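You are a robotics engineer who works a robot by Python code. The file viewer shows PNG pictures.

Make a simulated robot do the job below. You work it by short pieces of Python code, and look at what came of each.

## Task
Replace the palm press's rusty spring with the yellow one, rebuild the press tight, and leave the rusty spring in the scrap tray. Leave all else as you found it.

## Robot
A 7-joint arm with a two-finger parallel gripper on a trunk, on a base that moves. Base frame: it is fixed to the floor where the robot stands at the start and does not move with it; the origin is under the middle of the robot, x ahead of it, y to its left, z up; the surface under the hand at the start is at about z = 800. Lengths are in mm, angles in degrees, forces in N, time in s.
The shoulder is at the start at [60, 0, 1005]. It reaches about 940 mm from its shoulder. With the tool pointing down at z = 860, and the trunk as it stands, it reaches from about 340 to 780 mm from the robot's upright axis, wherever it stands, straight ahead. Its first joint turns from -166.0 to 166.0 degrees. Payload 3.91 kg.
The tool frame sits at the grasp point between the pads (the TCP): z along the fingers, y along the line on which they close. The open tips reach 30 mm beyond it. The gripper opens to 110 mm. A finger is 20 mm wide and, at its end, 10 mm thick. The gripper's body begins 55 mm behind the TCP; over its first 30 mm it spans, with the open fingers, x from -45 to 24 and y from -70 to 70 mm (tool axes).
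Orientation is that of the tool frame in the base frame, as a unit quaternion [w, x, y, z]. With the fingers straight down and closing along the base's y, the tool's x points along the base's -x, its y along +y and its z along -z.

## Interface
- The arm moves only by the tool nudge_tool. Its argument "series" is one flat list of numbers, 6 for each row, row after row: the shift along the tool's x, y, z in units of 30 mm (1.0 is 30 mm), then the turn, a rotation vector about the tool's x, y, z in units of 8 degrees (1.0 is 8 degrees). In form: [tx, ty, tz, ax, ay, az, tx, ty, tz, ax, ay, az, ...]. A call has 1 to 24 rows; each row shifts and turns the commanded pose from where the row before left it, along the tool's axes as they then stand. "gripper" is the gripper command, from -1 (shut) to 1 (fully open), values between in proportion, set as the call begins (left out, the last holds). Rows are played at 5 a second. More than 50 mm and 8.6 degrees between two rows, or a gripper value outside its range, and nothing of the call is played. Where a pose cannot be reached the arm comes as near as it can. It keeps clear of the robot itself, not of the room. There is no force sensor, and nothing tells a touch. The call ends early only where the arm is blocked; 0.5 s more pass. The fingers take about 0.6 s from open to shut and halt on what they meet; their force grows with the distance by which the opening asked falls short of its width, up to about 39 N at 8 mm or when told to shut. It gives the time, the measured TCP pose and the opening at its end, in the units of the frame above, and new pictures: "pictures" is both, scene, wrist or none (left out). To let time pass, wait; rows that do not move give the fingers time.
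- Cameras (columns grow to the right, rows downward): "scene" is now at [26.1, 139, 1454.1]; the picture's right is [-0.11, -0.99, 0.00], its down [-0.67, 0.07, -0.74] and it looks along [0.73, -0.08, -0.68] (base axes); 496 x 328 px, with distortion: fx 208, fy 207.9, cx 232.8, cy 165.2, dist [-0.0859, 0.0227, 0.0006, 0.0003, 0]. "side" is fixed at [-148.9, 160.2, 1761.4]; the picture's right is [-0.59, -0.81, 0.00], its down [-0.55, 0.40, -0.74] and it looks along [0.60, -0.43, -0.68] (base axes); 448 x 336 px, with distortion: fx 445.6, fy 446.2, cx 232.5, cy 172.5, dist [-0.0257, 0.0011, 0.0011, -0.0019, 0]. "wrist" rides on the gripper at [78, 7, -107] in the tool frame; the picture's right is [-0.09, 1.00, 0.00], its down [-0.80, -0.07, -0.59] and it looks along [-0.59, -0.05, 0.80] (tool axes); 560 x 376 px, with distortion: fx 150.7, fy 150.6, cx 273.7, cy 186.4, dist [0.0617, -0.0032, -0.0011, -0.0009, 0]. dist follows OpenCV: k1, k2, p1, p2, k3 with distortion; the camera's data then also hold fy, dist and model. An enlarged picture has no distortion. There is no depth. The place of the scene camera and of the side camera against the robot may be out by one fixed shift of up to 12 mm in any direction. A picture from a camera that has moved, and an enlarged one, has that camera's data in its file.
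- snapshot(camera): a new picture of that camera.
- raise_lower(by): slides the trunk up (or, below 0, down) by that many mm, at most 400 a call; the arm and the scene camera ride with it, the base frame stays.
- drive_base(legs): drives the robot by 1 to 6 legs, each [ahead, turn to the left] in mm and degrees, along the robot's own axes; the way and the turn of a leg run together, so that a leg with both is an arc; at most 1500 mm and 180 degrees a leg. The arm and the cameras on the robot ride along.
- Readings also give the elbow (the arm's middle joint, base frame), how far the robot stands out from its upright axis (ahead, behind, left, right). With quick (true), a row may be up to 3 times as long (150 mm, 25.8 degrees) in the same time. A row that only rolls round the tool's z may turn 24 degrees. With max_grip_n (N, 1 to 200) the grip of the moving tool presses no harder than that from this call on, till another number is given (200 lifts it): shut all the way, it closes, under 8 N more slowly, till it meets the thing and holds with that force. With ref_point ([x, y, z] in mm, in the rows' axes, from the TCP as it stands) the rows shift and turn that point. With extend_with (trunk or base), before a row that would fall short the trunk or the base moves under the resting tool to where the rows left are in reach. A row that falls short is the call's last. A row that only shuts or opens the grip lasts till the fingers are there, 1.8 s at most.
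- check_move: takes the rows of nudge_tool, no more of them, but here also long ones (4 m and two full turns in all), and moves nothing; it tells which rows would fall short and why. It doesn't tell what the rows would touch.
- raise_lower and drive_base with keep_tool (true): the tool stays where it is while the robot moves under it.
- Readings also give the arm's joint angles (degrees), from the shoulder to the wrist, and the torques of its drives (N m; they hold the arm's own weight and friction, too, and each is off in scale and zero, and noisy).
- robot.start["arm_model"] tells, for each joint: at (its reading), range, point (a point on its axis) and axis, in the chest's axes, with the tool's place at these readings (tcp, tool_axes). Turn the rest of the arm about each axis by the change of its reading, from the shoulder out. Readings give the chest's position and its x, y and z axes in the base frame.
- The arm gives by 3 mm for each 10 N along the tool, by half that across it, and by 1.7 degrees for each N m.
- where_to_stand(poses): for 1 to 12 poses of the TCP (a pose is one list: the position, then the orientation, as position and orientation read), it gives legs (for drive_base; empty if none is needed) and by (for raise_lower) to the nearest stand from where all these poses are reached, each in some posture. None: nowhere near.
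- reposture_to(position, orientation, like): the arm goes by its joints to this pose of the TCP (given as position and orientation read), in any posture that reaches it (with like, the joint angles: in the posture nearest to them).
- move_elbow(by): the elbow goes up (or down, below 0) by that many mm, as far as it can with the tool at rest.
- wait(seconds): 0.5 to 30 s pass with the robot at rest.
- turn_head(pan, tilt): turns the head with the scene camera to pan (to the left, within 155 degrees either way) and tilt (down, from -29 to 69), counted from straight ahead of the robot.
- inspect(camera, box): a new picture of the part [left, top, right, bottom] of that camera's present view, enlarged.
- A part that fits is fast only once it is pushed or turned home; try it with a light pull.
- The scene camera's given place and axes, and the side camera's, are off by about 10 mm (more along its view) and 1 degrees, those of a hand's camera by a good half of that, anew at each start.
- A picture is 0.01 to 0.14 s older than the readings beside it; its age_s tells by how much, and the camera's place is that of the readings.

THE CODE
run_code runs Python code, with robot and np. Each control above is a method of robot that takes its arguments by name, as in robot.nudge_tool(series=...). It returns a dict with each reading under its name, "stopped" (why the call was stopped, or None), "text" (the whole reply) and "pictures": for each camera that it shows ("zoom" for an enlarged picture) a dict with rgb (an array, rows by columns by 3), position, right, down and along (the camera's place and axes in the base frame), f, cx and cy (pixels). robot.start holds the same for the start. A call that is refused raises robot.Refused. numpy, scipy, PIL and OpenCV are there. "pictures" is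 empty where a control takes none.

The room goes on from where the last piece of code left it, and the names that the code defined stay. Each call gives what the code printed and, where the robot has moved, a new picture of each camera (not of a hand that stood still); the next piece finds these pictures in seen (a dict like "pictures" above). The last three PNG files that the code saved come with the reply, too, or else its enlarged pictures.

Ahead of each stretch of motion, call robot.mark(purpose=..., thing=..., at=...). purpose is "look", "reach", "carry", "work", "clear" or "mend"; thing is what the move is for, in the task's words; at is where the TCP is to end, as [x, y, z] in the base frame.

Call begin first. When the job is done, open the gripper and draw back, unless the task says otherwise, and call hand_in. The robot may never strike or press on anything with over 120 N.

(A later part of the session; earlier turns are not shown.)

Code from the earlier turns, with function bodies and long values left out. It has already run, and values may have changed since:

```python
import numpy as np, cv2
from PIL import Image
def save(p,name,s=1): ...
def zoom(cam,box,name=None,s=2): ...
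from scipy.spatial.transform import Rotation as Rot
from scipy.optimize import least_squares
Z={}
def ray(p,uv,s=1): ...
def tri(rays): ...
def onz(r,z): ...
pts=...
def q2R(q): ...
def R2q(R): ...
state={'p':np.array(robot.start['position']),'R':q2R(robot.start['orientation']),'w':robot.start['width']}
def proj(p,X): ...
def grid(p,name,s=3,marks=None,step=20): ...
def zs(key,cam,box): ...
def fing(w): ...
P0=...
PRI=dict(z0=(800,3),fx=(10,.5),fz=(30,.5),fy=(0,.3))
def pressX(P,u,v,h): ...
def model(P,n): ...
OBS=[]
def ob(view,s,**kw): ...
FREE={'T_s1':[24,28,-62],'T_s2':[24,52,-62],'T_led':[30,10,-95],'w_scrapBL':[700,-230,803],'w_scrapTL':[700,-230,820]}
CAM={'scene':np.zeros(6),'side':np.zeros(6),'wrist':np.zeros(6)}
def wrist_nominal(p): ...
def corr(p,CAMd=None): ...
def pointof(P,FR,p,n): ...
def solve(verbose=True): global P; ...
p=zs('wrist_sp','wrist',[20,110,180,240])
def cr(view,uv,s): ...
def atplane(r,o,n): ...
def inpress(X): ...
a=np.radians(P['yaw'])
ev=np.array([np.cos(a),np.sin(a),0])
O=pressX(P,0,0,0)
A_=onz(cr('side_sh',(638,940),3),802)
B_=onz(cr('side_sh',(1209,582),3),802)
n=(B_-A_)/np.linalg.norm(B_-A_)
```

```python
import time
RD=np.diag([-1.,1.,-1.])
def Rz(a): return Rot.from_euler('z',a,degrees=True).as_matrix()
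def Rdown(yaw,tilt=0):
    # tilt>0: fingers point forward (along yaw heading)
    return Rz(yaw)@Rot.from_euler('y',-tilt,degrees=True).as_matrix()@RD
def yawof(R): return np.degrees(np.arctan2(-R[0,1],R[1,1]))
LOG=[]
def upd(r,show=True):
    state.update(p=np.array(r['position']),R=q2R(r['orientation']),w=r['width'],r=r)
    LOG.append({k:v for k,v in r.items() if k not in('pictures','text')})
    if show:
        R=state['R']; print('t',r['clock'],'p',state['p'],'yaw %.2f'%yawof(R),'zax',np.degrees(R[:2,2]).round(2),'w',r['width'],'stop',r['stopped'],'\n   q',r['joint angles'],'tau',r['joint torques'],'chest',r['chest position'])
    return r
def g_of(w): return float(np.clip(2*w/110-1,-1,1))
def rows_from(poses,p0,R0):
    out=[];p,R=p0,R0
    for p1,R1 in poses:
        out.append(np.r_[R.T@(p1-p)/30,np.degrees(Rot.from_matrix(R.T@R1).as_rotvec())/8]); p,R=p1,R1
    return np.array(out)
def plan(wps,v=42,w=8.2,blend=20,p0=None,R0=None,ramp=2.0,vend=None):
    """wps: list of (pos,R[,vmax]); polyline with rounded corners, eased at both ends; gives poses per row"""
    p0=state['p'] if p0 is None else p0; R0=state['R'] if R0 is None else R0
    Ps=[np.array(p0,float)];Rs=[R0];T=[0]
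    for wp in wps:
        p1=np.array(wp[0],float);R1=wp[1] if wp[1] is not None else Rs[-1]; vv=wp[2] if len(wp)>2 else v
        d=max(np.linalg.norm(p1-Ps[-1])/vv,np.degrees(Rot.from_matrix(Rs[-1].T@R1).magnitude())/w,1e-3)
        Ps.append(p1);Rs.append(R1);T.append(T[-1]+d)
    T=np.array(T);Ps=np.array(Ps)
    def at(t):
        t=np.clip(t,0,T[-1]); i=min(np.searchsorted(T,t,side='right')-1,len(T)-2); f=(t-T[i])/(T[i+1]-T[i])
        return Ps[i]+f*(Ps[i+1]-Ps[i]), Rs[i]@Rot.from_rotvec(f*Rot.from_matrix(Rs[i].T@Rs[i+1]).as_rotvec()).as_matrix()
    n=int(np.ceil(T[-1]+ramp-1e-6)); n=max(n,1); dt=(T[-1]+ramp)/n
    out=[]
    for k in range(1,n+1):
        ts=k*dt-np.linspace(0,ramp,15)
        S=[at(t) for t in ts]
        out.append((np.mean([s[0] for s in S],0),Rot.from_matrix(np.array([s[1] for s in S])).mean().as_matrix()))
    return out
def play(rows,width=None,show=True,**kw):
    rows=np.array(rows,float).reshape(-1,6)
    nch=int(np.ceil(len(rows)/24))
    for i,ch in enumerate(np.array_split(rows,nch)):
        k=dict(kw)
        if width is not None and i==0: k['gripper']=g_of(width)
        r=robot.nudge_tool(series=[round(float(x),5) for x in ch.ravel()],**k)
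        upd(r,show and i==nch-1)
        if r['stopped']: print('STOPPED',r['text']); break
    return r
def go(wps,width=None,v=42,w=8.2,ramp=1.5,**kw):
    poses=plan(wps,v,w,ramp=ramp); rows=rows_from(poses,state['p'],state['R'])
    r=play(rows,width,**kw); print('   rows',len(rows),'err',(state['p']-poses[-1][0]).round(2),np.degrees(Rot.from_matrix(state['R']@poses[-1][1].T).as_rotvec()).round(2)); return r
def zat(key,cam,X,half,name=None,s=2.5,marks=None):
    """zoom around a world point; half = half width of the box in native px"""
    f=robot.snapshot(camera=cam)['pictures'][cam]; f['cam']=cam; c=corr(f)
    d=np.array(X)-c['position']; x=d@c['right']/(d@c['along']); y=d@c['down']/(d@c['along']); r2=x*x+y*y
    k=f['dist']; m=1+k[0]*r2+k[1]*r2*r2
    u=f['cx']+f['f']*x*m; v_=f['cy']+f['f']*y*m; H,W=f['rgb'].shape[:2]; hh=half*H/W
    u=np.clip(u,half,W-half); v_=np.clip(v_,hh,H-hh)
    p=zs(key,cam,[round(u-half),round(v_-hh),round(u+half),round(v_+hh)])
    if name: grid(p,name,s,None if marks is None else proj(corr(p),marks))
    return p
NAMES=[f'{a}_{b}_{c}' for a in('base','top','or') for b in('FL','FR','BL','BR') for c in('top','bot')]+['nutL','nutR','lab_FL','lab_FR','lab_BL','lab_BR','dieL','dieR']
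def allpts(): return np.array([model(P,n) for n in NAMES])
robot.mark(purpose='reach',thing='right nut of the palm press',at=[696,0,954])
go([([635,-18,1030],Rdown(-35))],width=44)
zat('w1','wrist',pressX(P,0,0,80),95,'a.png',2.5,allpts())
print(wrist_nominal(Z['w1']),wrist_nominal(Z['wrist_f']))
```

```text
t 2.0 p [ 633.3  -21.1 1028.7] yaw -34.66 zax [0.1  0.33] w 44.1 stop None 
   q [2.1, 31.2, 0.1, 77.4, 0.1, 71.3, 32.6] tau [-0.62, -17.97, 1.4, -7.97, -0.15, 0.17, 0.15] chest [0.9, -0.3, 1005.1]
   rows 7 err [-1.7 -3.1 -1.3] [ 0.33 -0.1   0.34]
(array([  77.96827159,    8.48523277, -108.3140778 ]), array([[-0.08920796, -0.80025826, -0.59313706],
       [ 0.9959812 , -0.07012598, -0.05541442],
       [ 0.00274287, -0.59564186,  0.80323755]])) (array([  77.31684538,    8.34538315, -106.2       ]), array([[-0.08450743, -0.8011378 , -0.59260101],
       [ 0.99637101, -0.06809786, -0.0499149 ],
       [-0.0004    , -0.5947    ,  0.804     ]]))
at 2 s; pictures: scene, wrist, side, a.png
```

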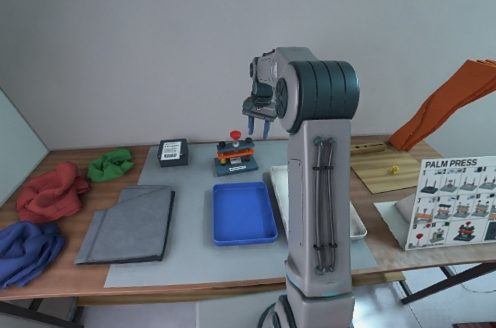

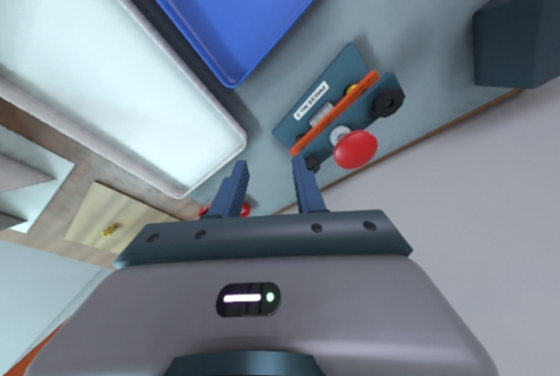

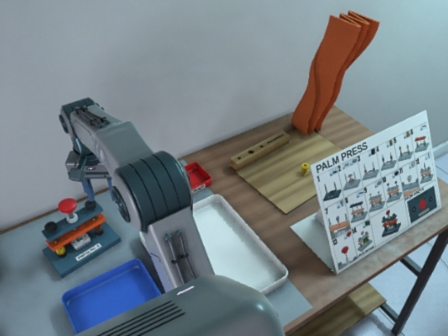

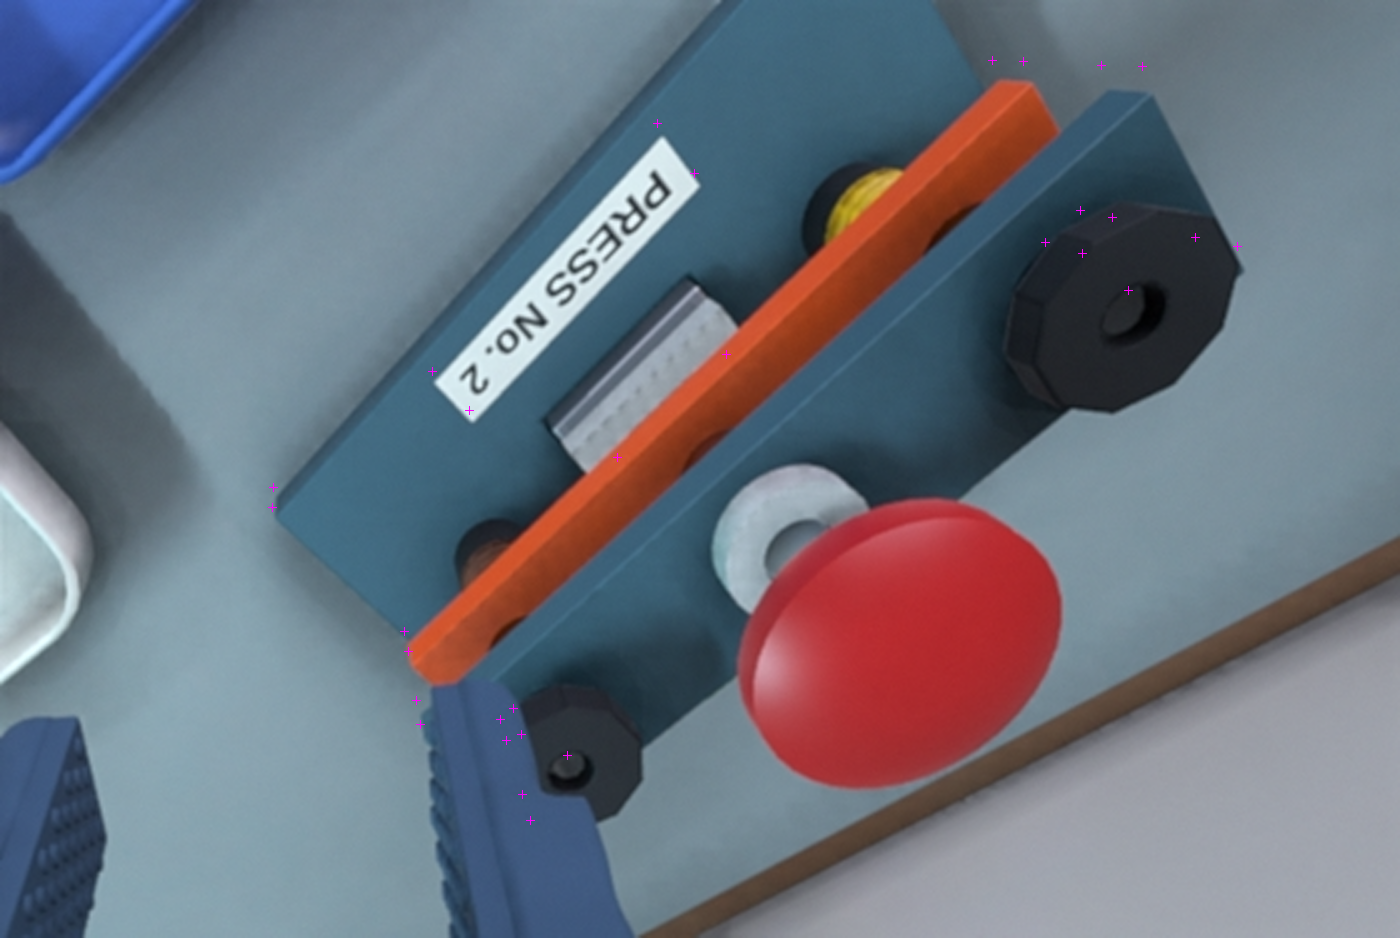

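```python
r=robot.snapshot(camera='wrist'); print({k:v for k,v in r.items() if k!='pictures'}); print({k:v for k,v in r['pictures']['wrist'].items() if k!='rgb'})
print({k:v for k,v in Z['w1'].items() if k!='rgb'})
print({k:v for k,v in seen['wrist'].items() if k!='rgb'})
print(state['r']['text'])
r=robot.check_move(series=[0]*6); print(r)
zat('w1f','wrist',state['p']+state['R']@np.array([0,0,0]),62,'a.png',2.5)
zat('s1','scene',pressX(P,-20,0,140),48,'b.png',3)
zat('d1','side',pressX(P,-20,0,140),60,'c.png',3)
```

```text
{'stopped': None, 'text': 'taken', 'taken': ''}
{'position': array([ 573.8,   29.6, 1137.2]), 'right': array([0.6398, 0.7685, 0.0028]), 'down': array([ 0.6173, -0.5162,  0.5938]), 'along': array([ 0.4578, -0.3783, -0.8046]), 'f': 150.7, 'cx': 273.7, 'cy': 186.4, 'fy': 150.6, 'dist': array([ 0.0617, -0.0032, -0.0011, -0.0009,  0.    ]), 'model': 'radial', 'age_s': 0.016}
{'position': array([ 573.8,   29.6, 1137.2]), 'right': array([0.6398, 0.7685, 0.0028]), 'down': array([ 0.6173, -0.5162,  0.5938]), 'along': array([ 0.4578, -0.3783, -0.8046]), 'f': 460.9, 'cx': 115.8, 'cy': 367.3, 'age_s': 0.016, 'cam': 'wrist', 'tp': array([ 633.3,  -21.1, 1028.7]), 'tR': array([[-0.82254071,  0.56870343,  0.0017865 ],
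       [ 0.56870343,  0.82252273,  0.0057252 ],
       [ 0.0017865 ,  0.0057252 , -0.99998202]]), 'w': 44.1}
{'position': array([ 573.8,   29.6, 1137.2]), 'right': array([0.6398, 0.7685, 0.0028]), 'down': array([ 0.6173, -0.5162,  0.5938]), 'along': array([ 0.4578, -0.3783, -0.8046]), 'f': 150.7, 'cx': 273.7, 'cy': 186.4, 'fy': 150.6, 'dist': array([ 0.0617, -0.0032, -0.0011, -0.0009,  0.    ]), 'model': 'radial', 'age_s': 0.016}
clock: 2.0
position: [633.3, -21.1, 1028.7]
orientation: [0.0, 0.298, 0.955, 0.003]
width: 44.1
joint angles: [2.1, 31.2, 0.1, 77.4, 0.1, 71.3, 32.6]
joint torques: [-0.62, -17.97, 1.4, -7.97, -0.15, 0.17, 0.15]
elbow: [287.7, -11.5, 1307.4]
joints allow a turn about the tool's z of: [170.0, -240.0]
trunk travel left (down, up): [-450.0, 160.0]
robot x, y, heading: [1.7, -5.2, 0.2]
stands out: [684.0, 250.0, 258.0, 258.0]
chest position: [0.9, -0.3, 1005.1]
chest axes: [[1.0, 0.0, 0.0001], [0.0, 1.0, -0.0001], [-0.0001, 0.0001, 1.0]]
head pan, tilt: [-6.2, 42.6]
{'stopped': None, 'text': 'every row is in reach', 'every row is in reach': '', 'pictures': {}}
at 2 s; pictures: scene, wrist, side, a.png, b.png, c.png
```

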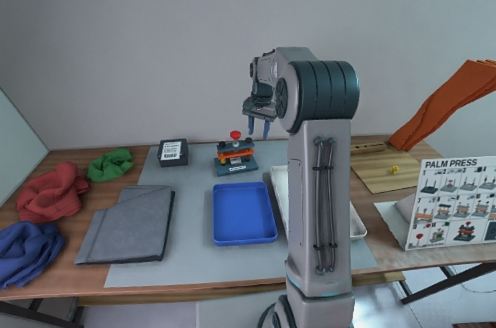

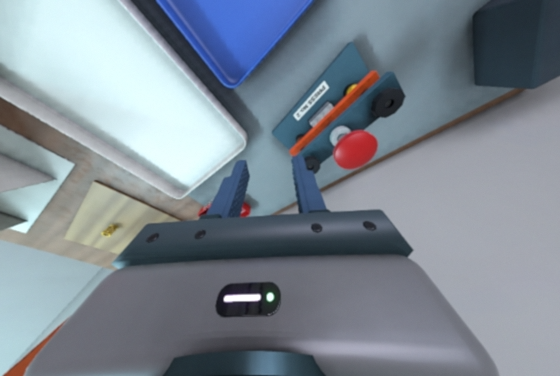

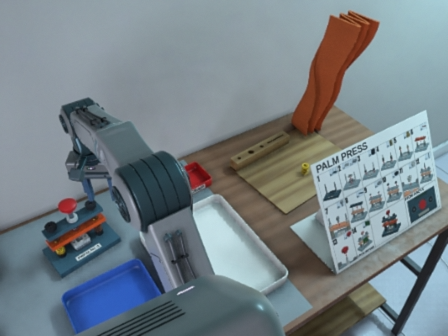

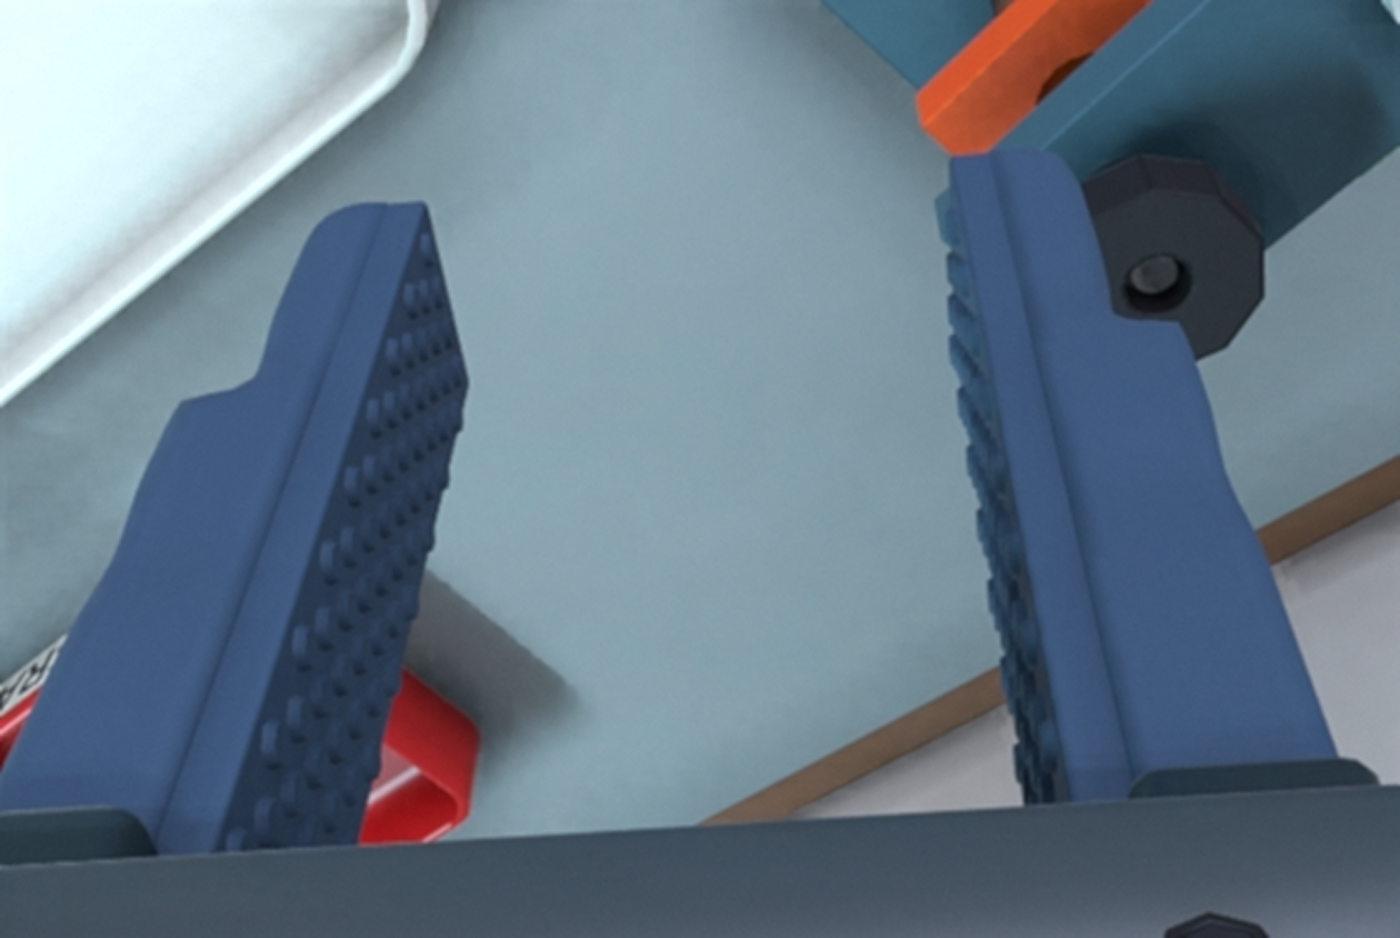

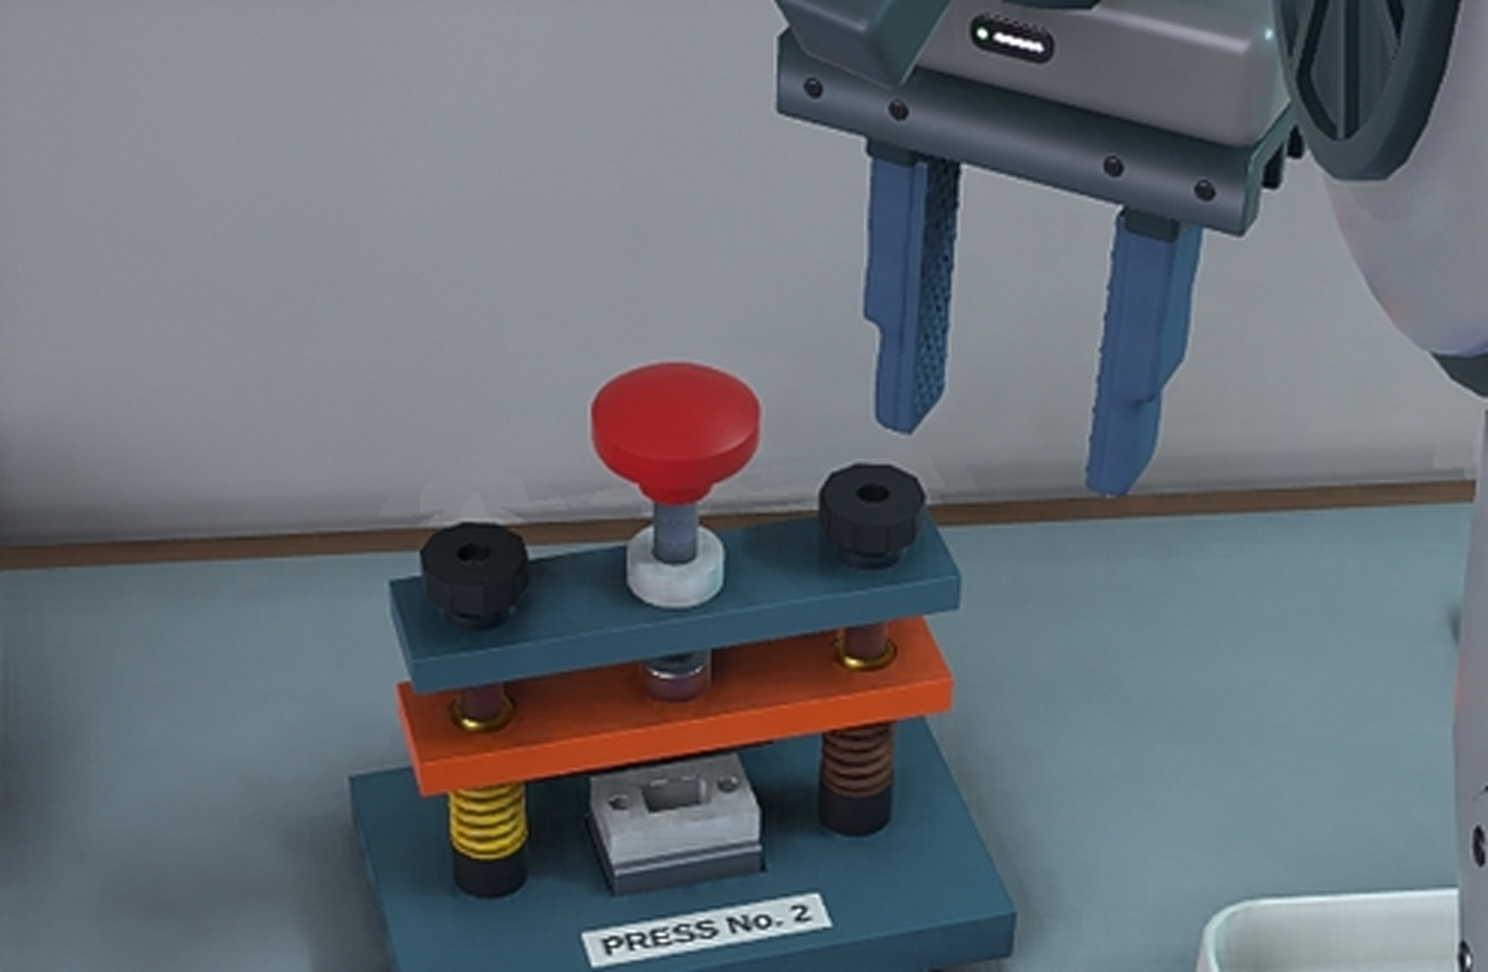

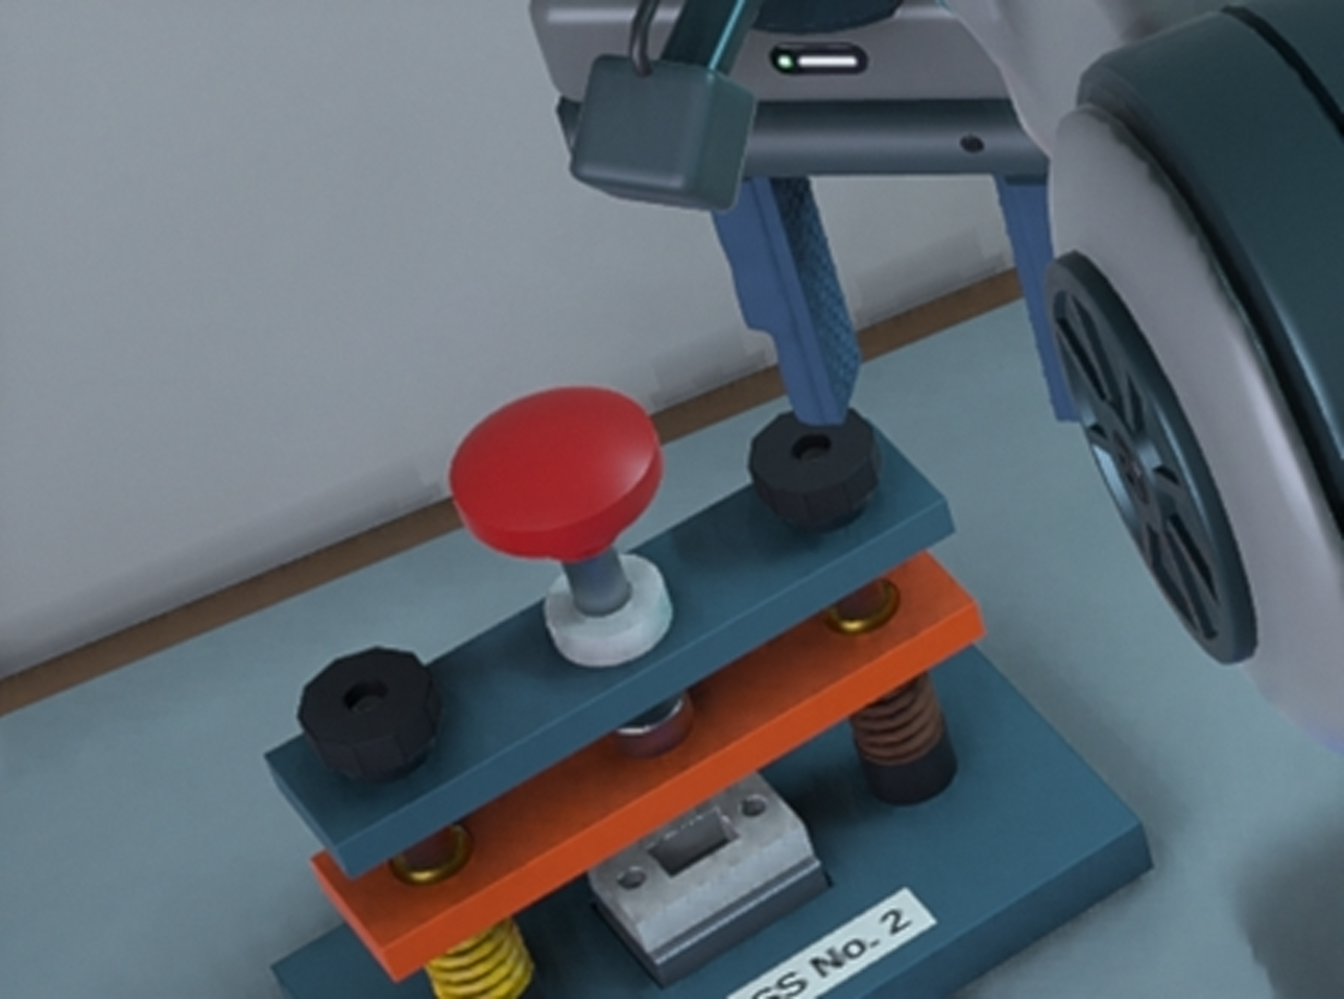

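```python
src=r'''
from scipy.ndimage import map_coordinates, gaussian_filter
M=dict(px=688.6,py=53.9,z0=802.6,yaw=7.4,bl=87.,bf=51.,bb=51.,bt=17.1,lu=34.7,lv0=-43.7,lv1=-29.8,
       tl=74.8,tw=17.5,tzb=104.,tzt=115.1,tx=0.,ty=0.,ta=0.,ol=74.9,ow=17.4,ozb=67.6,ozt=78.9,ox=0.,oy=0.,oa=0.,
       pd=54.3,nR=14.5,nh=3.8,nzt=133.9,nzb=121.,aL=0.,aR=0.,spr=10.7,bur=13.2,buz=124.,kr=22.4,kz0=161.,kz1=167.,kx=0.,ky=0.,
       fx=9.8,fy=0.3,fz=30.,pr=5.8,thr=3.0,thz=131.)
NS=10
def W_of(M): return np.array([M['px'],M['py'],M['z0']]),Rz(M['yaw'])
def rot2(X,a,dx=0,dy=0):
    c,s=np.cos(np.radians(a)),np.sin(np.radians(a))
    return np.c_[c*X[:,0]-s*X[:,1]+dx,s*X[:,0]+c*X[:,1]+dy,X[:,2]]
def seg(a,b,t): a=np.array(a,float);b=np.array(b,float); return a+np.outer(t[:,0],b-a)
def circ(cx,cy,z,r,t): a=t[:,0]*2*np.pi; return np.c_[cx+r*np.cos(a),cy+r*np.sin(a),np.full(len(a),z)]
def silh(cx,cy,z0,z1,r,t): return np.c_[cx+r*np.cos(t[:,1]),cy+r*np.sin(t[:,1]),z0+(z1-z0)*t[:,0]]
FE={}   # name -> (kind, frame, fn, n)
BOXE=[((0,0,z),(0,1,z)) for z in(0,1)]+[((1,0,z),(1,1,z)) for z in(0,1)]+[((0,y,z),(1,y,z)) for y in(0,1) for z in(0,1)]+[((x,y,0),(x,y,1)) for x in(0,1) for y in(0,1)]
def addbox(name,lim,pose=lambda M:(0,0,0),frame='press',skipbottom=False,n=(30,10,3)):
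    for i,(a,b) in enumerate(BOXE):
        if skipbottom and a[2]==0 and b[2]==0: continue
        def fn(M,t,a=a,b=b):
            L=lim(M); return rot2(seg([L[k][a[k]] for k in range(3)],[L[k][b[k]] for k in range(3)],t),*pose(M))
        FE[f'{name}{i}']=('line',frame,fn,n[0] if i<4 else n[1] if i<8 else n[2])
baselim=lambda M:((-M['bf'],M['bb']),(-M['bl'],M['bl']),(0,M['bt']))
toplim=lambda M:((-M['tw'],M['tw']),(-M['tl'],M['tl']),(M['tzb'],M['tzt']))
orlim=lambda M:((-M['ow'],M['ow']),(-M['ol'],M['ol']),(M['ozb'],M['ozt']))
toppose=lambda M:(M['ta'],M['tx'],M['ty']); orpose=lambda M:(M['oa'],M['ox'],M['oy'])
addbox('base',baselim,skipbottom=True,n=(36,20,4)); addbox('top',toplim,toppose); addbox('or',orlim,orpose)
for i,(a,b,n) in enumerate([((0,-1),(0,1),16),((1,-1),(1,1),16),((0,-1),(1,-1),5),((0,1),(1,1),5)]):
    FE[f'lab{i}']=('line','press',lambda M,t,a=a,b=b:seg([M['lv%d'%a[0]],a[1]*M['lu'],M['bt']+.1],[M['lv%d'%b[0]],b[1]*M['lu'],M['bt']+.1],t),n)
def poly(cx,cy,z,R,ph,t):
    k=np.floor(t[:,0]*NS); f=t[:,0]*NS-k; a0=np.radians(ph)+k*2*np.pi/NS; a1=a0+2*np.pi/NS
    return np.c_[cx+R*((1-f)*np.cos(a0)+f*np.cos(a1)),cy+R*((1-f)*np.sin(a0)+f*np.sin(a1)),np.full(len(k),z)]
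for s,nm in((1,'L'),(-1,'R')):
    FE['nut'+nm]=('loop','press',lambda M,t,s=s,nm=nm:poly(0,s*M['pd'],M['nzt'],M['nR'],M['a'+nm],t),40)
    FE['nuthole'+nm]=('loop','press',lambda M,t,s=s:circ(0,s*M['pd'],M['nzt'],M['nh'],t),16)
    FE['spacer'+nm]=('loop','press',lambda M,t,s=s:circ(0,s*M['pd'],M['bt']+.05,M['spr'],t),24)
FE['knob1']=('loop','press',lambda M,t:circ(M['kx'],M['ky'],M['kz1'],M['kr'],t),40)
FE['knob0']=('loop','press',lambda M,t:circ(M['kx'],M['ky'],M['kz0'],M['kr'],t),40)
FE['bush0']=('loop','press',lambda M,t:circ(M['tx'],M['ty'],M['tzt']+.05,M['bur'],t),24)
FE['bush1']=('loop','press',lambda M,t:circ(M['tx'],M['ty'],M['buz'],M['bur'],t),24)
def occluders(M,parts):
    B=[(baselim(M),(0,0,0)),(((-13,13),(-23,23),(M['bt'],37)),(0,0,0)),(((27,44),(-36,36),(M['bt'],28)),(0,0,0))]; C=[]
    if 'top' in parts:
        B.append((toplim(M),toppose(M))); C+=[(0,0,M['bur'],M['tzt'],M['buz']),(0,0,6,88,146),(0,0,10,143,152),(0,0,17,152,M['kz0']),(M['kx'],M['ky'],M['kr'],M['kz0'],M['kz1']),(M['kx'],M['ky'],16,M['kz1'],171)]
    if 'or' in parts: B.append((orlim(M),orpose(M))); C.append((0,0,9.6,M['ozt'],88))
    for s,nm in((1,'L'),(-1,'R')):
        y=s*M['pd']; C+=[(0,y,M['spr'],M['bt'],33),(0,y,M['pr'],33,M['tzb']),(0,y,M['thr'],M['tzb'],M['thz'])]
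        if 'nospring'+nm not in parts: C.append((0,y,11,33,67))
        if 'nut'+nm in parts: C+=[(0,y,M['nR']*.95,M['nzb'],M['nzt']),(0,y,9,M['tzt'],M['nzb'])]
    return B,C
def hitbox(o,X,L,eps=0.25):
    d=X-o; d=np.where(np.abs(d)<1e-9,1e-9,d); lo=np.array([l[0] for l in L])+eps; hi=np.array([l[1] for l in L])-eps
    t0=(lo-o)/d;t1=(hi-o)/d; tn=np.minimum(t0,t1).max(1); tf=np.maximum(t0,t1).min(1)
    return (tn<tf)&(tn<1)&(tf>0)
def hitcyl(o,X,c,eps=0.25):
    cx,cy,r,z0,z1=c; r-=eps;z0+=eps;z1-=eps; d=X-o; ox,oy=o[0]-cx,o[1]-cy
    a=d[:,0]**2+d[:,1]**2+1e-12;b=ox*d[:,0]+oy*d[:,1];cc=ox*ox+oy*oy-r*r; D=b*b-a*cc; ok=D>0; sq=np.sqrt(np.maximum(D,0))
    dz=np.where(np.abs(d[:,2])<1e-9,1e-9,d[:,2]); u0=(z0-o[2])/dz;u1=(z1-o[2])/dz
    tn=np.maximum((-b-sq)/a,np.minimum(u0,u1)); tf=np.minimum((-b+sq)/a,np.maximum(u0,u1))
    return ok&(tn<tf)&(tn<1)&(tf>0)
def toolboxes(w,m=1.5):
    B=[((-45,24+m),(-72,72),(-130,-55+m))]
    for s in(1,-1):
        for th,z0,z1 in((10,0,30),(15,-55,5)):
            ys=sorted([s*(w/2-m),s*(w/2+th+m)]); B.append(((-10-m,10+m),tuple(ys),(z0,z1+m)))
    return B
def campose(p,T=None,C=None):
    """camera position and axes in the world"""
    C=C or CAL
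    if p['cam']=='wrist':
        tp,tR=T if T is not None else POSE[p['stop']]
        return tp+tR@C['wrist'][:3], tR@WA0@Rot.from_rotvec(np.radians(C['wrist'][3:])).as_matrix()
    c=corr(p,C); return c['position'],np.c_[c['right'],c['down'],c['along']]
def prj(p,cp,X):
    Y=(X-cp[0])@cp[1]; return np.c_[p['cx']+p['f']*Y[:,0]/Y[:,2],p['cy']+p['f']*Y[:,1]/Y[:,2]]
def toworld(M,frame,X,T=None,p=None):
    if frame=='press': o,R=W_of(M)
    elif frame=='tool': o,R=T
    else: return X
    return X@R.T+o
def edge_search(p,uv,nrm,rad,thr=4.):
    if 'sm' not in p: p['sm']=[gaussian_filter(p['rgb'][...,k].astype(float),.6) for k in range(3)]
    s=np.arange(-rad-2,rad+2.01,.25); tg=np.c_[-nrm[:,1],nrm[:,0]]; G=0
    for k in range(3):
        I=0
        for b in(-1.5,0,1.5):
            q=uv[:,None,:]+s[None,:,None]*nrm[:,None,:]+b*tg[:,None,:]
            I=I+map_coordinates(p['sm'][k],[q[...,1],q[...,0]],order=3 if rad<0 else 1,mode='nearest')/3
        G=G+(np.roll(I,-3,1)-np.roll(I,3,1))**2
    G=np.sqrt(G)/1.5; G[:,:4]=0; G[:,-4:]=0
    pk=(G>=np.roll(G,1,1))&(G>=np.roll(G,-1,1))&(np.abs(s)<=rad)[None]
    S=np.where(pk,np.sqrt(G)*np.exp(-.5*(s/(rad*.8))**2)[None],0); j=S.argmax(1); i=np.arange(len(uv)); g=G[i,j]
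    idx=np.clip(j[:,None]+np.arange(-5,6)[None],0,len(s)-1); wg=np.maximum(G[i[:,None],idx]-.55*g[:,None],0)
    off=(wg*s[idx]).sum(1)/(wg.sum(1)+1e-9)
    return uv+off[:,None]*nrm,(g>thr)&(S.max(1)>0),g
def measure(key,names,rad,Mv=None,parts=None,extra=None,thr=4.):
    p=Z[key]; Mv=dict(Mv or M,w=p['w']); T=POSE[p['stop']]; cp=campose(p); parts=p['parts'] if parts is None else parts
    B,C=occluders(Mv,parts); o,R=W_of(Mv); oc=R.T@(cp[0]-o); out=[]; H,W=p['rgb'].shape[:2]
    for n in names:
        kind,frame,fn,N=FE[n][:4]
        if kind=='line': t=np.c_[(np.arange(N)+.8)/(N+.6)]
        elif kind=='loop': t=np.c_[(np.arange(N)+.5)/N]
        else:
            cx,cy,r=FE[n][4](Mv); ol=oc if frame=='press' else T[1].T@(cp[0]-T[0]) if frame=='tool' else cp[0]
            a=np.arctan2(ol[1]-cy,ol[0]-cx); b=np.arccos(min(1,r/np.hypot(ol[1]-cy,ol[0]-cx))); h=(np.arange(N)+.8)/(N+.6)
            t=np.r_[np.c_[h,np.full(N,a+b)],np.c_[h,np.full(N,a-b)]]
        t2=t.copy();t2[:,0]+=1e-4
        X=toworld(Mv,frame,fn(Mv,t),T); X2=toworld(Mv,frame,fn(Mv,t2),T)
        uv=prj(p,cp,X); d=prj(p,cp,X2)-uv; d/=np.linalg.norm(d,axis=1)[:,None]+1e-12; nrm=np.c_[-d[:,1],d[:,0]]
        ok=(uv[:,0]>4)&(uv[:,0]<W-5)&(uv[:,1]>4)&(uv[:,1]<H-5)&((X-cp[0])@cp[1][:,2]>10)
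        Xp=(X-o)@R
        for L,(a,dx,dy) in B: ok&=~hitbox(rot2(oc[None]-[dx,dy,0],-a)[0],rot2(Xp-[dx,dy,0],-a),L)
        for c in C: ok&=~hitcyl(oc,Xp,c)
        Xt=(X-T[0])@T[1]; ot=T[1].T@(cp[0]-T[0])
        if not n.startswith('fin'):
            for L in toolboxes(p['w'],1.5 if frame!='tool' else .6)+(p.get('held',[]) if frame!='tool' else []): ok&=~hitbox(ot,Xt,L,0)
        else: ok&=~hitbox(ot,Xt,toolboxes(p['w'],4)[0],0)
        if extra: ok&=extra(n,X,uv,cp)
        if ok.sum()==0: continue
        m,good,g=edge_search(p,uv[ok],nrm[ok],rad,thr)
        if good.sum(): out.append((n,t[ok][good],m[good],nrm[ok][good],np.clip(g[good]/12,.35,1)))
    return out
def resid(key,meas,Mv,T,C):
    p=Z[key]; cp=campose(p,T,C); Mv=dict(Mv,w=p['w'],**p.get('over',{})); r=[]
    for n,t,m,nrm,wt in meas:
        r.append(((prj(p,cp,toworld(Mv,FE[n][1],FE[n][2](Mv,t),T))-m)*nrm).sum(1)*wt)
    return np.concatenate(r) if r else np.zeros(0)
def show(key,meas,name,s=2.5,Mv=None):
    p=Z[key]; im=cv2.resize(p['rgb'],None,fx=s,fy=s,interpolation=cv2.INTER_CUBIC).copy(); Mv=dict(Mv or M,w=p['w']); T=POSE[p['stop']]; cp=campose(p)
    for n,t,m,nrm,wt in meas:
        uv=prj(p,cp,toworld(Mv,FE[n][1],FE[n][2](Mv,t),T))
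        for a,b in zip(uv,m):
            A=tuple(np.round(((a+.5)*s-.5)*16).astype(int));Bp=tuple(np.round(((b+.5)*s-.5)*16).astype(int))
            cv2.line(im,A,Bp,(255,255,0),1,cv2.LINE_AA,4); cv2.circle(im,A,24,(255,0,255),-1,cv2.LINE_AA,4)
    Image.fromarray(im).save(name)
for s,nm in((1,'p'),(-1,'m')):
    FE['finF'+nm]=('line','tool',lambda M,t,s=s:seg([M['fx'],s*(M['w']/2+M['fy']),M['fz']-1],[M['fx'],s*(M['w']/2+M['fy']),-20],t),12)
    FE['finB'+nm]=('line','tool',lambda M,t,s=s:seg([-M['fx'],s*(M['w']/2+M['fy']),M['fz']-1],[-M['fx'],s*(M['w']/2+M['fy']),-20],t),12)
    FE['finT'+nm]=('line','tool',lambda M,t,s=s:seg([M['fx'],s*(M['w']/2+M['fy']),M['fz']],[-M['fx'],s*(M['w']/2+M['fy']),M['fz']],t),8)
    FE['finE'+nm]=('line','tool',lambda M,t,s=s:seg([M['fx'],s*(M['w']/2+M['fy']+.3),M['fz']],[M['fx'],s*(M['w']/2+M['fy']+3),M['fz']],t),3)
'''
open('trk.py','w').write(src); exec(src)
# nominal mount axes
A=np.c_[robot.start['pictures']['wrist']['right'],robot.start['pictures']['wrist']['down'],robot.start['pictures']['wrist']['along']]
U,_,Vt=np.linalg.svd(RD.T@A); WA0=U@Vt; print(WA0)
WP0=np.array([78.,7,-107])
CAL={'scene':CAM['scene'].copy(),'side':CAM['side'].copy(),'wrist':np.r_[wrist_nominal(Z['wrist_f'])[0]+WA0@CAM['wrist'][:3],CAM['wrist'][3:]]}
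print(CAL)
def camtcp(p):
    A=np.c_[p['right'],p['down'],p['along']]; U,_,Vt=np.linalg.svd(A@WA0.T); R=U@Vt
    return np.array(p['position'])-R@WP0,R
POSE={};READ={}
ALL={'top','or','nutL','nutR'}
for k in Z:
    Z[k]['stop']=1 if k in('w1','w1f','s1','d1') else 0; Z[k]['parts']=set(ALL)
for st,k in((0,'wrist_f'),(1,'w1')):
    READ[st]=dict(tcp=(Z[k]['tp'],Z[k]['tR']),cam=camtcp(Z[k])); POSE[st]=READ[st]['tcp']; print(READ[st])
```

```text
[[-0.08646166 -0.80094066 -0.59246809]
 [ 0.9962551  -0.06973963 -0.0511092 ]
 [-0.00038307 -0.59466835  0.80397103]]
{'scene': array([ 6.07875669,  7.05081622, 13.49415081, -1.26174265, -0.27419337,  0.26237648]), 'side': array([-3.90575739, -6.9664719 ,  3.91488462, -0.45339479, -0.19710858, -0.39411859]), 'wrist': array([  76.26064278,   12.17378379, -102.88371201,   -1.13124679,   -0.78946205,    0.09772511])}
{'tcp': (array([ 430. ,  -95.9, 1040.8]), array([[-0.999998,  0.002   ,  0.      ],
       [ 0.002   ,  0.999998,  0.      ],
       [ 0.      ,  0.      , -1.      ]])), 'cam': (array([ 430.7,  -94.4, 1040. ]), array([[-1.,  0.,  0.],
       [ 0.,  1.,  0.],
       [-0.,  0., -1.]]))}
{'tcp': (array([ 633.3,  -21.1, 1028.7]), array([[-0.82254071,  0.56870343,  0.0017865 ],
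       [ 0.56870343,  0.82252273,  0.0057252 ],
       [ 0.0017865 ,  0.0057252 , -0.99998202]])), 'cam': (array([ 633.91314354,  -20.41472909, 1030.11621576]), array([[-0.82093449,  0.57102192,  0.00072343],
       [ 0.57102174,  0.82093102,  0.00253723],
       [ 0.00085493,  0.00249599, -0.99999652]]))}
at 2 s; pictures: none, as the robot has not moved
```

```python
src2=r'''
def mpoint(Mv,FR,T,p,n):
    if n.startswith('f_'):
        sy=1 if n[2]=='p' else -1; sx=1 if n[3]=='p' else -1
        return T[0]+T[1]@np.array([sx*Mv['fx'],sy*(p['w']/2+Mv['fy']),Mv['fz']])
    if n.startswith('T_'): return T[0]+T[1]@np.array(FR[n])
    if n.startswith('w_'): return np.array(FR[n])
    return model(dict(P0,**Mv),n)
MPRI=dict(z0=(802,3),fz=(30,.15),fx=(9.8,.4),fy=(.3,.4),tx=(0,.4),ty=(0,.4),ta=(0,.3),ox=(0,.4),oy=(0,.4),oa=(0,.3),kx=(0,1),ky=(0,1))
SIG=dict(tcp=(1.,.2),cam=(1.,.2))
def dpose(T,d): return (T[0]+d[:3],Rot.from_rotvec(np.radians(d[3:])).as_matrix()@T[1])
def pdiff(T,T0): return np.r_[T[0]-T0[0],np.degrees(Rot.from_matrix(T[1]@T0[1].T).as_rotvec())]
def BA(MEAS,mk,stops,cams=('wrist','scene','side'),usepts=True,verbose=True,sig=.35,extra=None):
    from scipy.sparse import lil_matrix
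    obs=[o for o in OBS if usepts]; fk=sorted(set(o[1] for o in obs if o[1] in FREE))
    x0=np.r_[[M[k] for k in mk],np.ravel([FREE[k] for k in fk]),np.ravel([CAL[c] for c in cams]),np.zeros(6*len(stops)),np.zeros(3)].astype(float)
    def un(x):
        Mv=dict(M,**dict(zip(mk,x))); i=len(mk); FR={k:x[i+3*j:i+3*j+3] for j,k in enumerate(fk)}; i+=3*len(fk)
        C=dict(CAL,**{c:x[i+6*j:i+6*j+6] for j,c in enumerate(cams)}); i+=6*len(cams)
        Ts=dict(POSE); Ts.update({s:dpose(POSE[s],x[i+6*j:i+6*j+6]) for j,s in enumerate(stops)})
        return Mv,FR,C,Ts,x[-3:]
    def res(x,split=False):
        Mv,FR,C,Ts,cb=un(x); r=[resid(k,m,Mv,Ts[Z[k]['stop']],C)/sig for k,m in MEAS.items()]
        cps={v:campose(Z[v],Ts[Z[v]['stop']],C) for v in set(o[0] for o in obs)}
        r.append(np.ravel([(prj(Z[v],cps[v],mpoint(Mv,FR,Ts[Z[v]['stop']],Z[v],n)[None])[0]-uv)/.6 for v,n,uv in obs]))
        if split: return r
        r=[np.sign(a)*np.sqrt(2*4*(np.sqrt(1+a*a/4)-1)) if i==len(r)-1 else np.sign(a)*np.sqrt(2.25*np.log1p(a*a/2.25)) for i,a in enumerate(r)]
        r.append([(Mv[k]-MPRI[k][0])/MPRI[k][1] for k in mk if k in MPRI])
        for s in stops:
            for kind in('tcp','cam'):
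                d=pdiff(Ts[s],READ[s][kind])
                if kind=='cam': d[:3]-=Ts[s][1]@(cb+CB)
                r.append(d/np.repeat(SIG[kind],3))
        r.append((cb+CB)/.5)
        for c in cams: r.append((C[c]-(np.r_[WP0,0,0,0] if c=='wrist' else 0))/(np.array([4,4,5,.7,.7,.7]) if c=='wrist' else np.array([12,12,15,1,1,1])))
        if extra: r.append(extra(Mv,Ts,C))
        r.append((x-x0)/50)
        return np.concatenate(r)
    s=least_squares(res,x0,method='lm',max_nfev=12*len(x0),x_scale=1.,diff_step=None,ftol=1e-5,xtol=1e-6)
    Mv,FR,C,Ts,cb=un(s.x); rr=res(s.x,True); M.update(Mv); FREE.update(FR); CAL.update(C); POSE.update(Ts); CB[:]+=cb
    sd=np.sqrt(np.diag(np.linalg.pinv(s.jac.T@s.jac)))
    if verbose:
        print(' '.join(f'{k}={M[k]:.2f}({sd[i]:.2f})' for i,k in enumerate(mk)))
        i=len(mk)+3*len(fk)
        for j,c in enumerate(cams): print(c,CAL[c].round(2),sd[i+6*j:i+6*j+6].round(2))
        print('med|r| px',{k:(round(float(np.median(np.abs(a)))*sig,2),len(a)) for k,a in zip(MEAS,rr) if len(a)},'pts',round(float(np.median(np.abs(rr[-1])))*.6,2) if len(rr[-1]) else None)
        for st in stops: print(' stop',st,POSE[st][0].round(2),'fit-tcp',pdiff(POSE[st],READ[st]['tcp']).round(2),'fit-cam',pdiff(POSE[st],READ[st]['cam']).round(2))
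'''
CB=np.zeros(3); M.update(du=15.8,dz=36.8)
exec(src2)
ob('w1',2.5,base_FR_top=(274,517),lab_FR=(434,382),lab_BR=(472,421),lab_FL=(662,136),lab_BL=(699,184),or_FL_bot=(1003,79),or_FL_top=(1032,83),top_FL_bot=(1109,89),top_FL_top=(1153,94),nutL=(1134,315),nutR=(571,769),or_FR_bot=(406,649))
ob('w1f',2.5,f_mp=(426,201),f_mm=(468,383),f_pp=(950,157))
ob('s1',3,T_s2=(813,88),T_s1=(898,110),T_s3=(1113,166),T_s4=(1205,190),T_led=(981,33),f_pp=(908,434),f_mp=(1086,487))
ob('d1',3,T_led=(785,61),T_s3=(972,144),f_pp=(843,423))
ob('wrist_f',2.5,T_s3=(95,846))
FREE.update(T_s3=[22,-25,-63],T_s4=[22,-45,-63])
MK=['px','py','z0','yaw','bl','bf','bb','bt','lu','lv0','lv1','tl','tw','tzb','tzt','ol','ow','ozb','ozt','pd','nzt','du','dz','fx','fy']
t=time.time(); BA({},MK,[0,1]); print(time.time()-t)
EDG=[n for n in FE if n[:3] in('bas','top','lab') or n[:2]=='or']
me=measure('w1',EDG+['knob0','knob1','bush0','bush1','nutholeL','nutholeR','spacerL','spacerR','nutL','nutR'],3); show('w1',me,'a.png')
me=measure('scene0',EDG+['knob0','knob1','bush0','bush1','nutholeL','nutholeR','spacerL','spacerR','nutL','nutR'],3); show('scene0',me,'b.png',3)
me=measure('w1f',[n for n in FE if n.startswith('fin')],3); show('w1f',me,'c.png')
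```

```text
px=692.63(0.94) py=54.14(0.76) z0=802.85(1.13) yaw=7.22(0.15) bl=87.54(0.28) bf=51.48(0.45) bb=51.68(0.72) bt=17.18(0.38) lu=34.92(0.15) lv0=-44.45(0.40) lv1=-30.51(0.41) tl=75.38(0.24) tw=17.45(0.21) tzb=103.66(0.67) tzt=115.14(0.66) ol=75.57(0.24) ow=17.47(0.21) ozb=67.61(0.63) ozt=78.74(0.61) pd=54.68(0.21) nzt=133.67(0.71) du=15.88(0.18) dz=36.63(0.60) fx=9.63(0.08) fy=0.75(0.12)
wrist [  77.52   12.82 -103.68   -1.41   -0.87    0.08] [0.48 0.39 0.45 0.17 0.14 0.08]
scene [ 2.92  9.39 10.24 -0.94 -0.12  0.4 ] [1.64 2.08 1.93 0.17 0.12 0.1 ]
side [-4.04 -2.22 -3.63 -0.13 -0.13 -0.16] [2.55 2.81 2.98 0.14 0.14 0.11]
med|r| px {} pts 0.17
 stop 0 [ 430.61  -95.68 1040.69] fit-tcp [ 0.61  0.22 -0.11  0.01 -0.05 -0.05] fit-cam [-0.09 -1.28  0.69  0.01 -0.05 -0.17]
 stop 1 [ 633.15  -20.47 1029.03] fit-tcp [-0.15  0.63  0.33 -0.1   0.03 -0.04] fit-cam [-0.76 -0.05 -1.08  0.08 -0.03  0.12]
7.398477077484131
at 2 s; pictures: a.png, b.png, c.png
```

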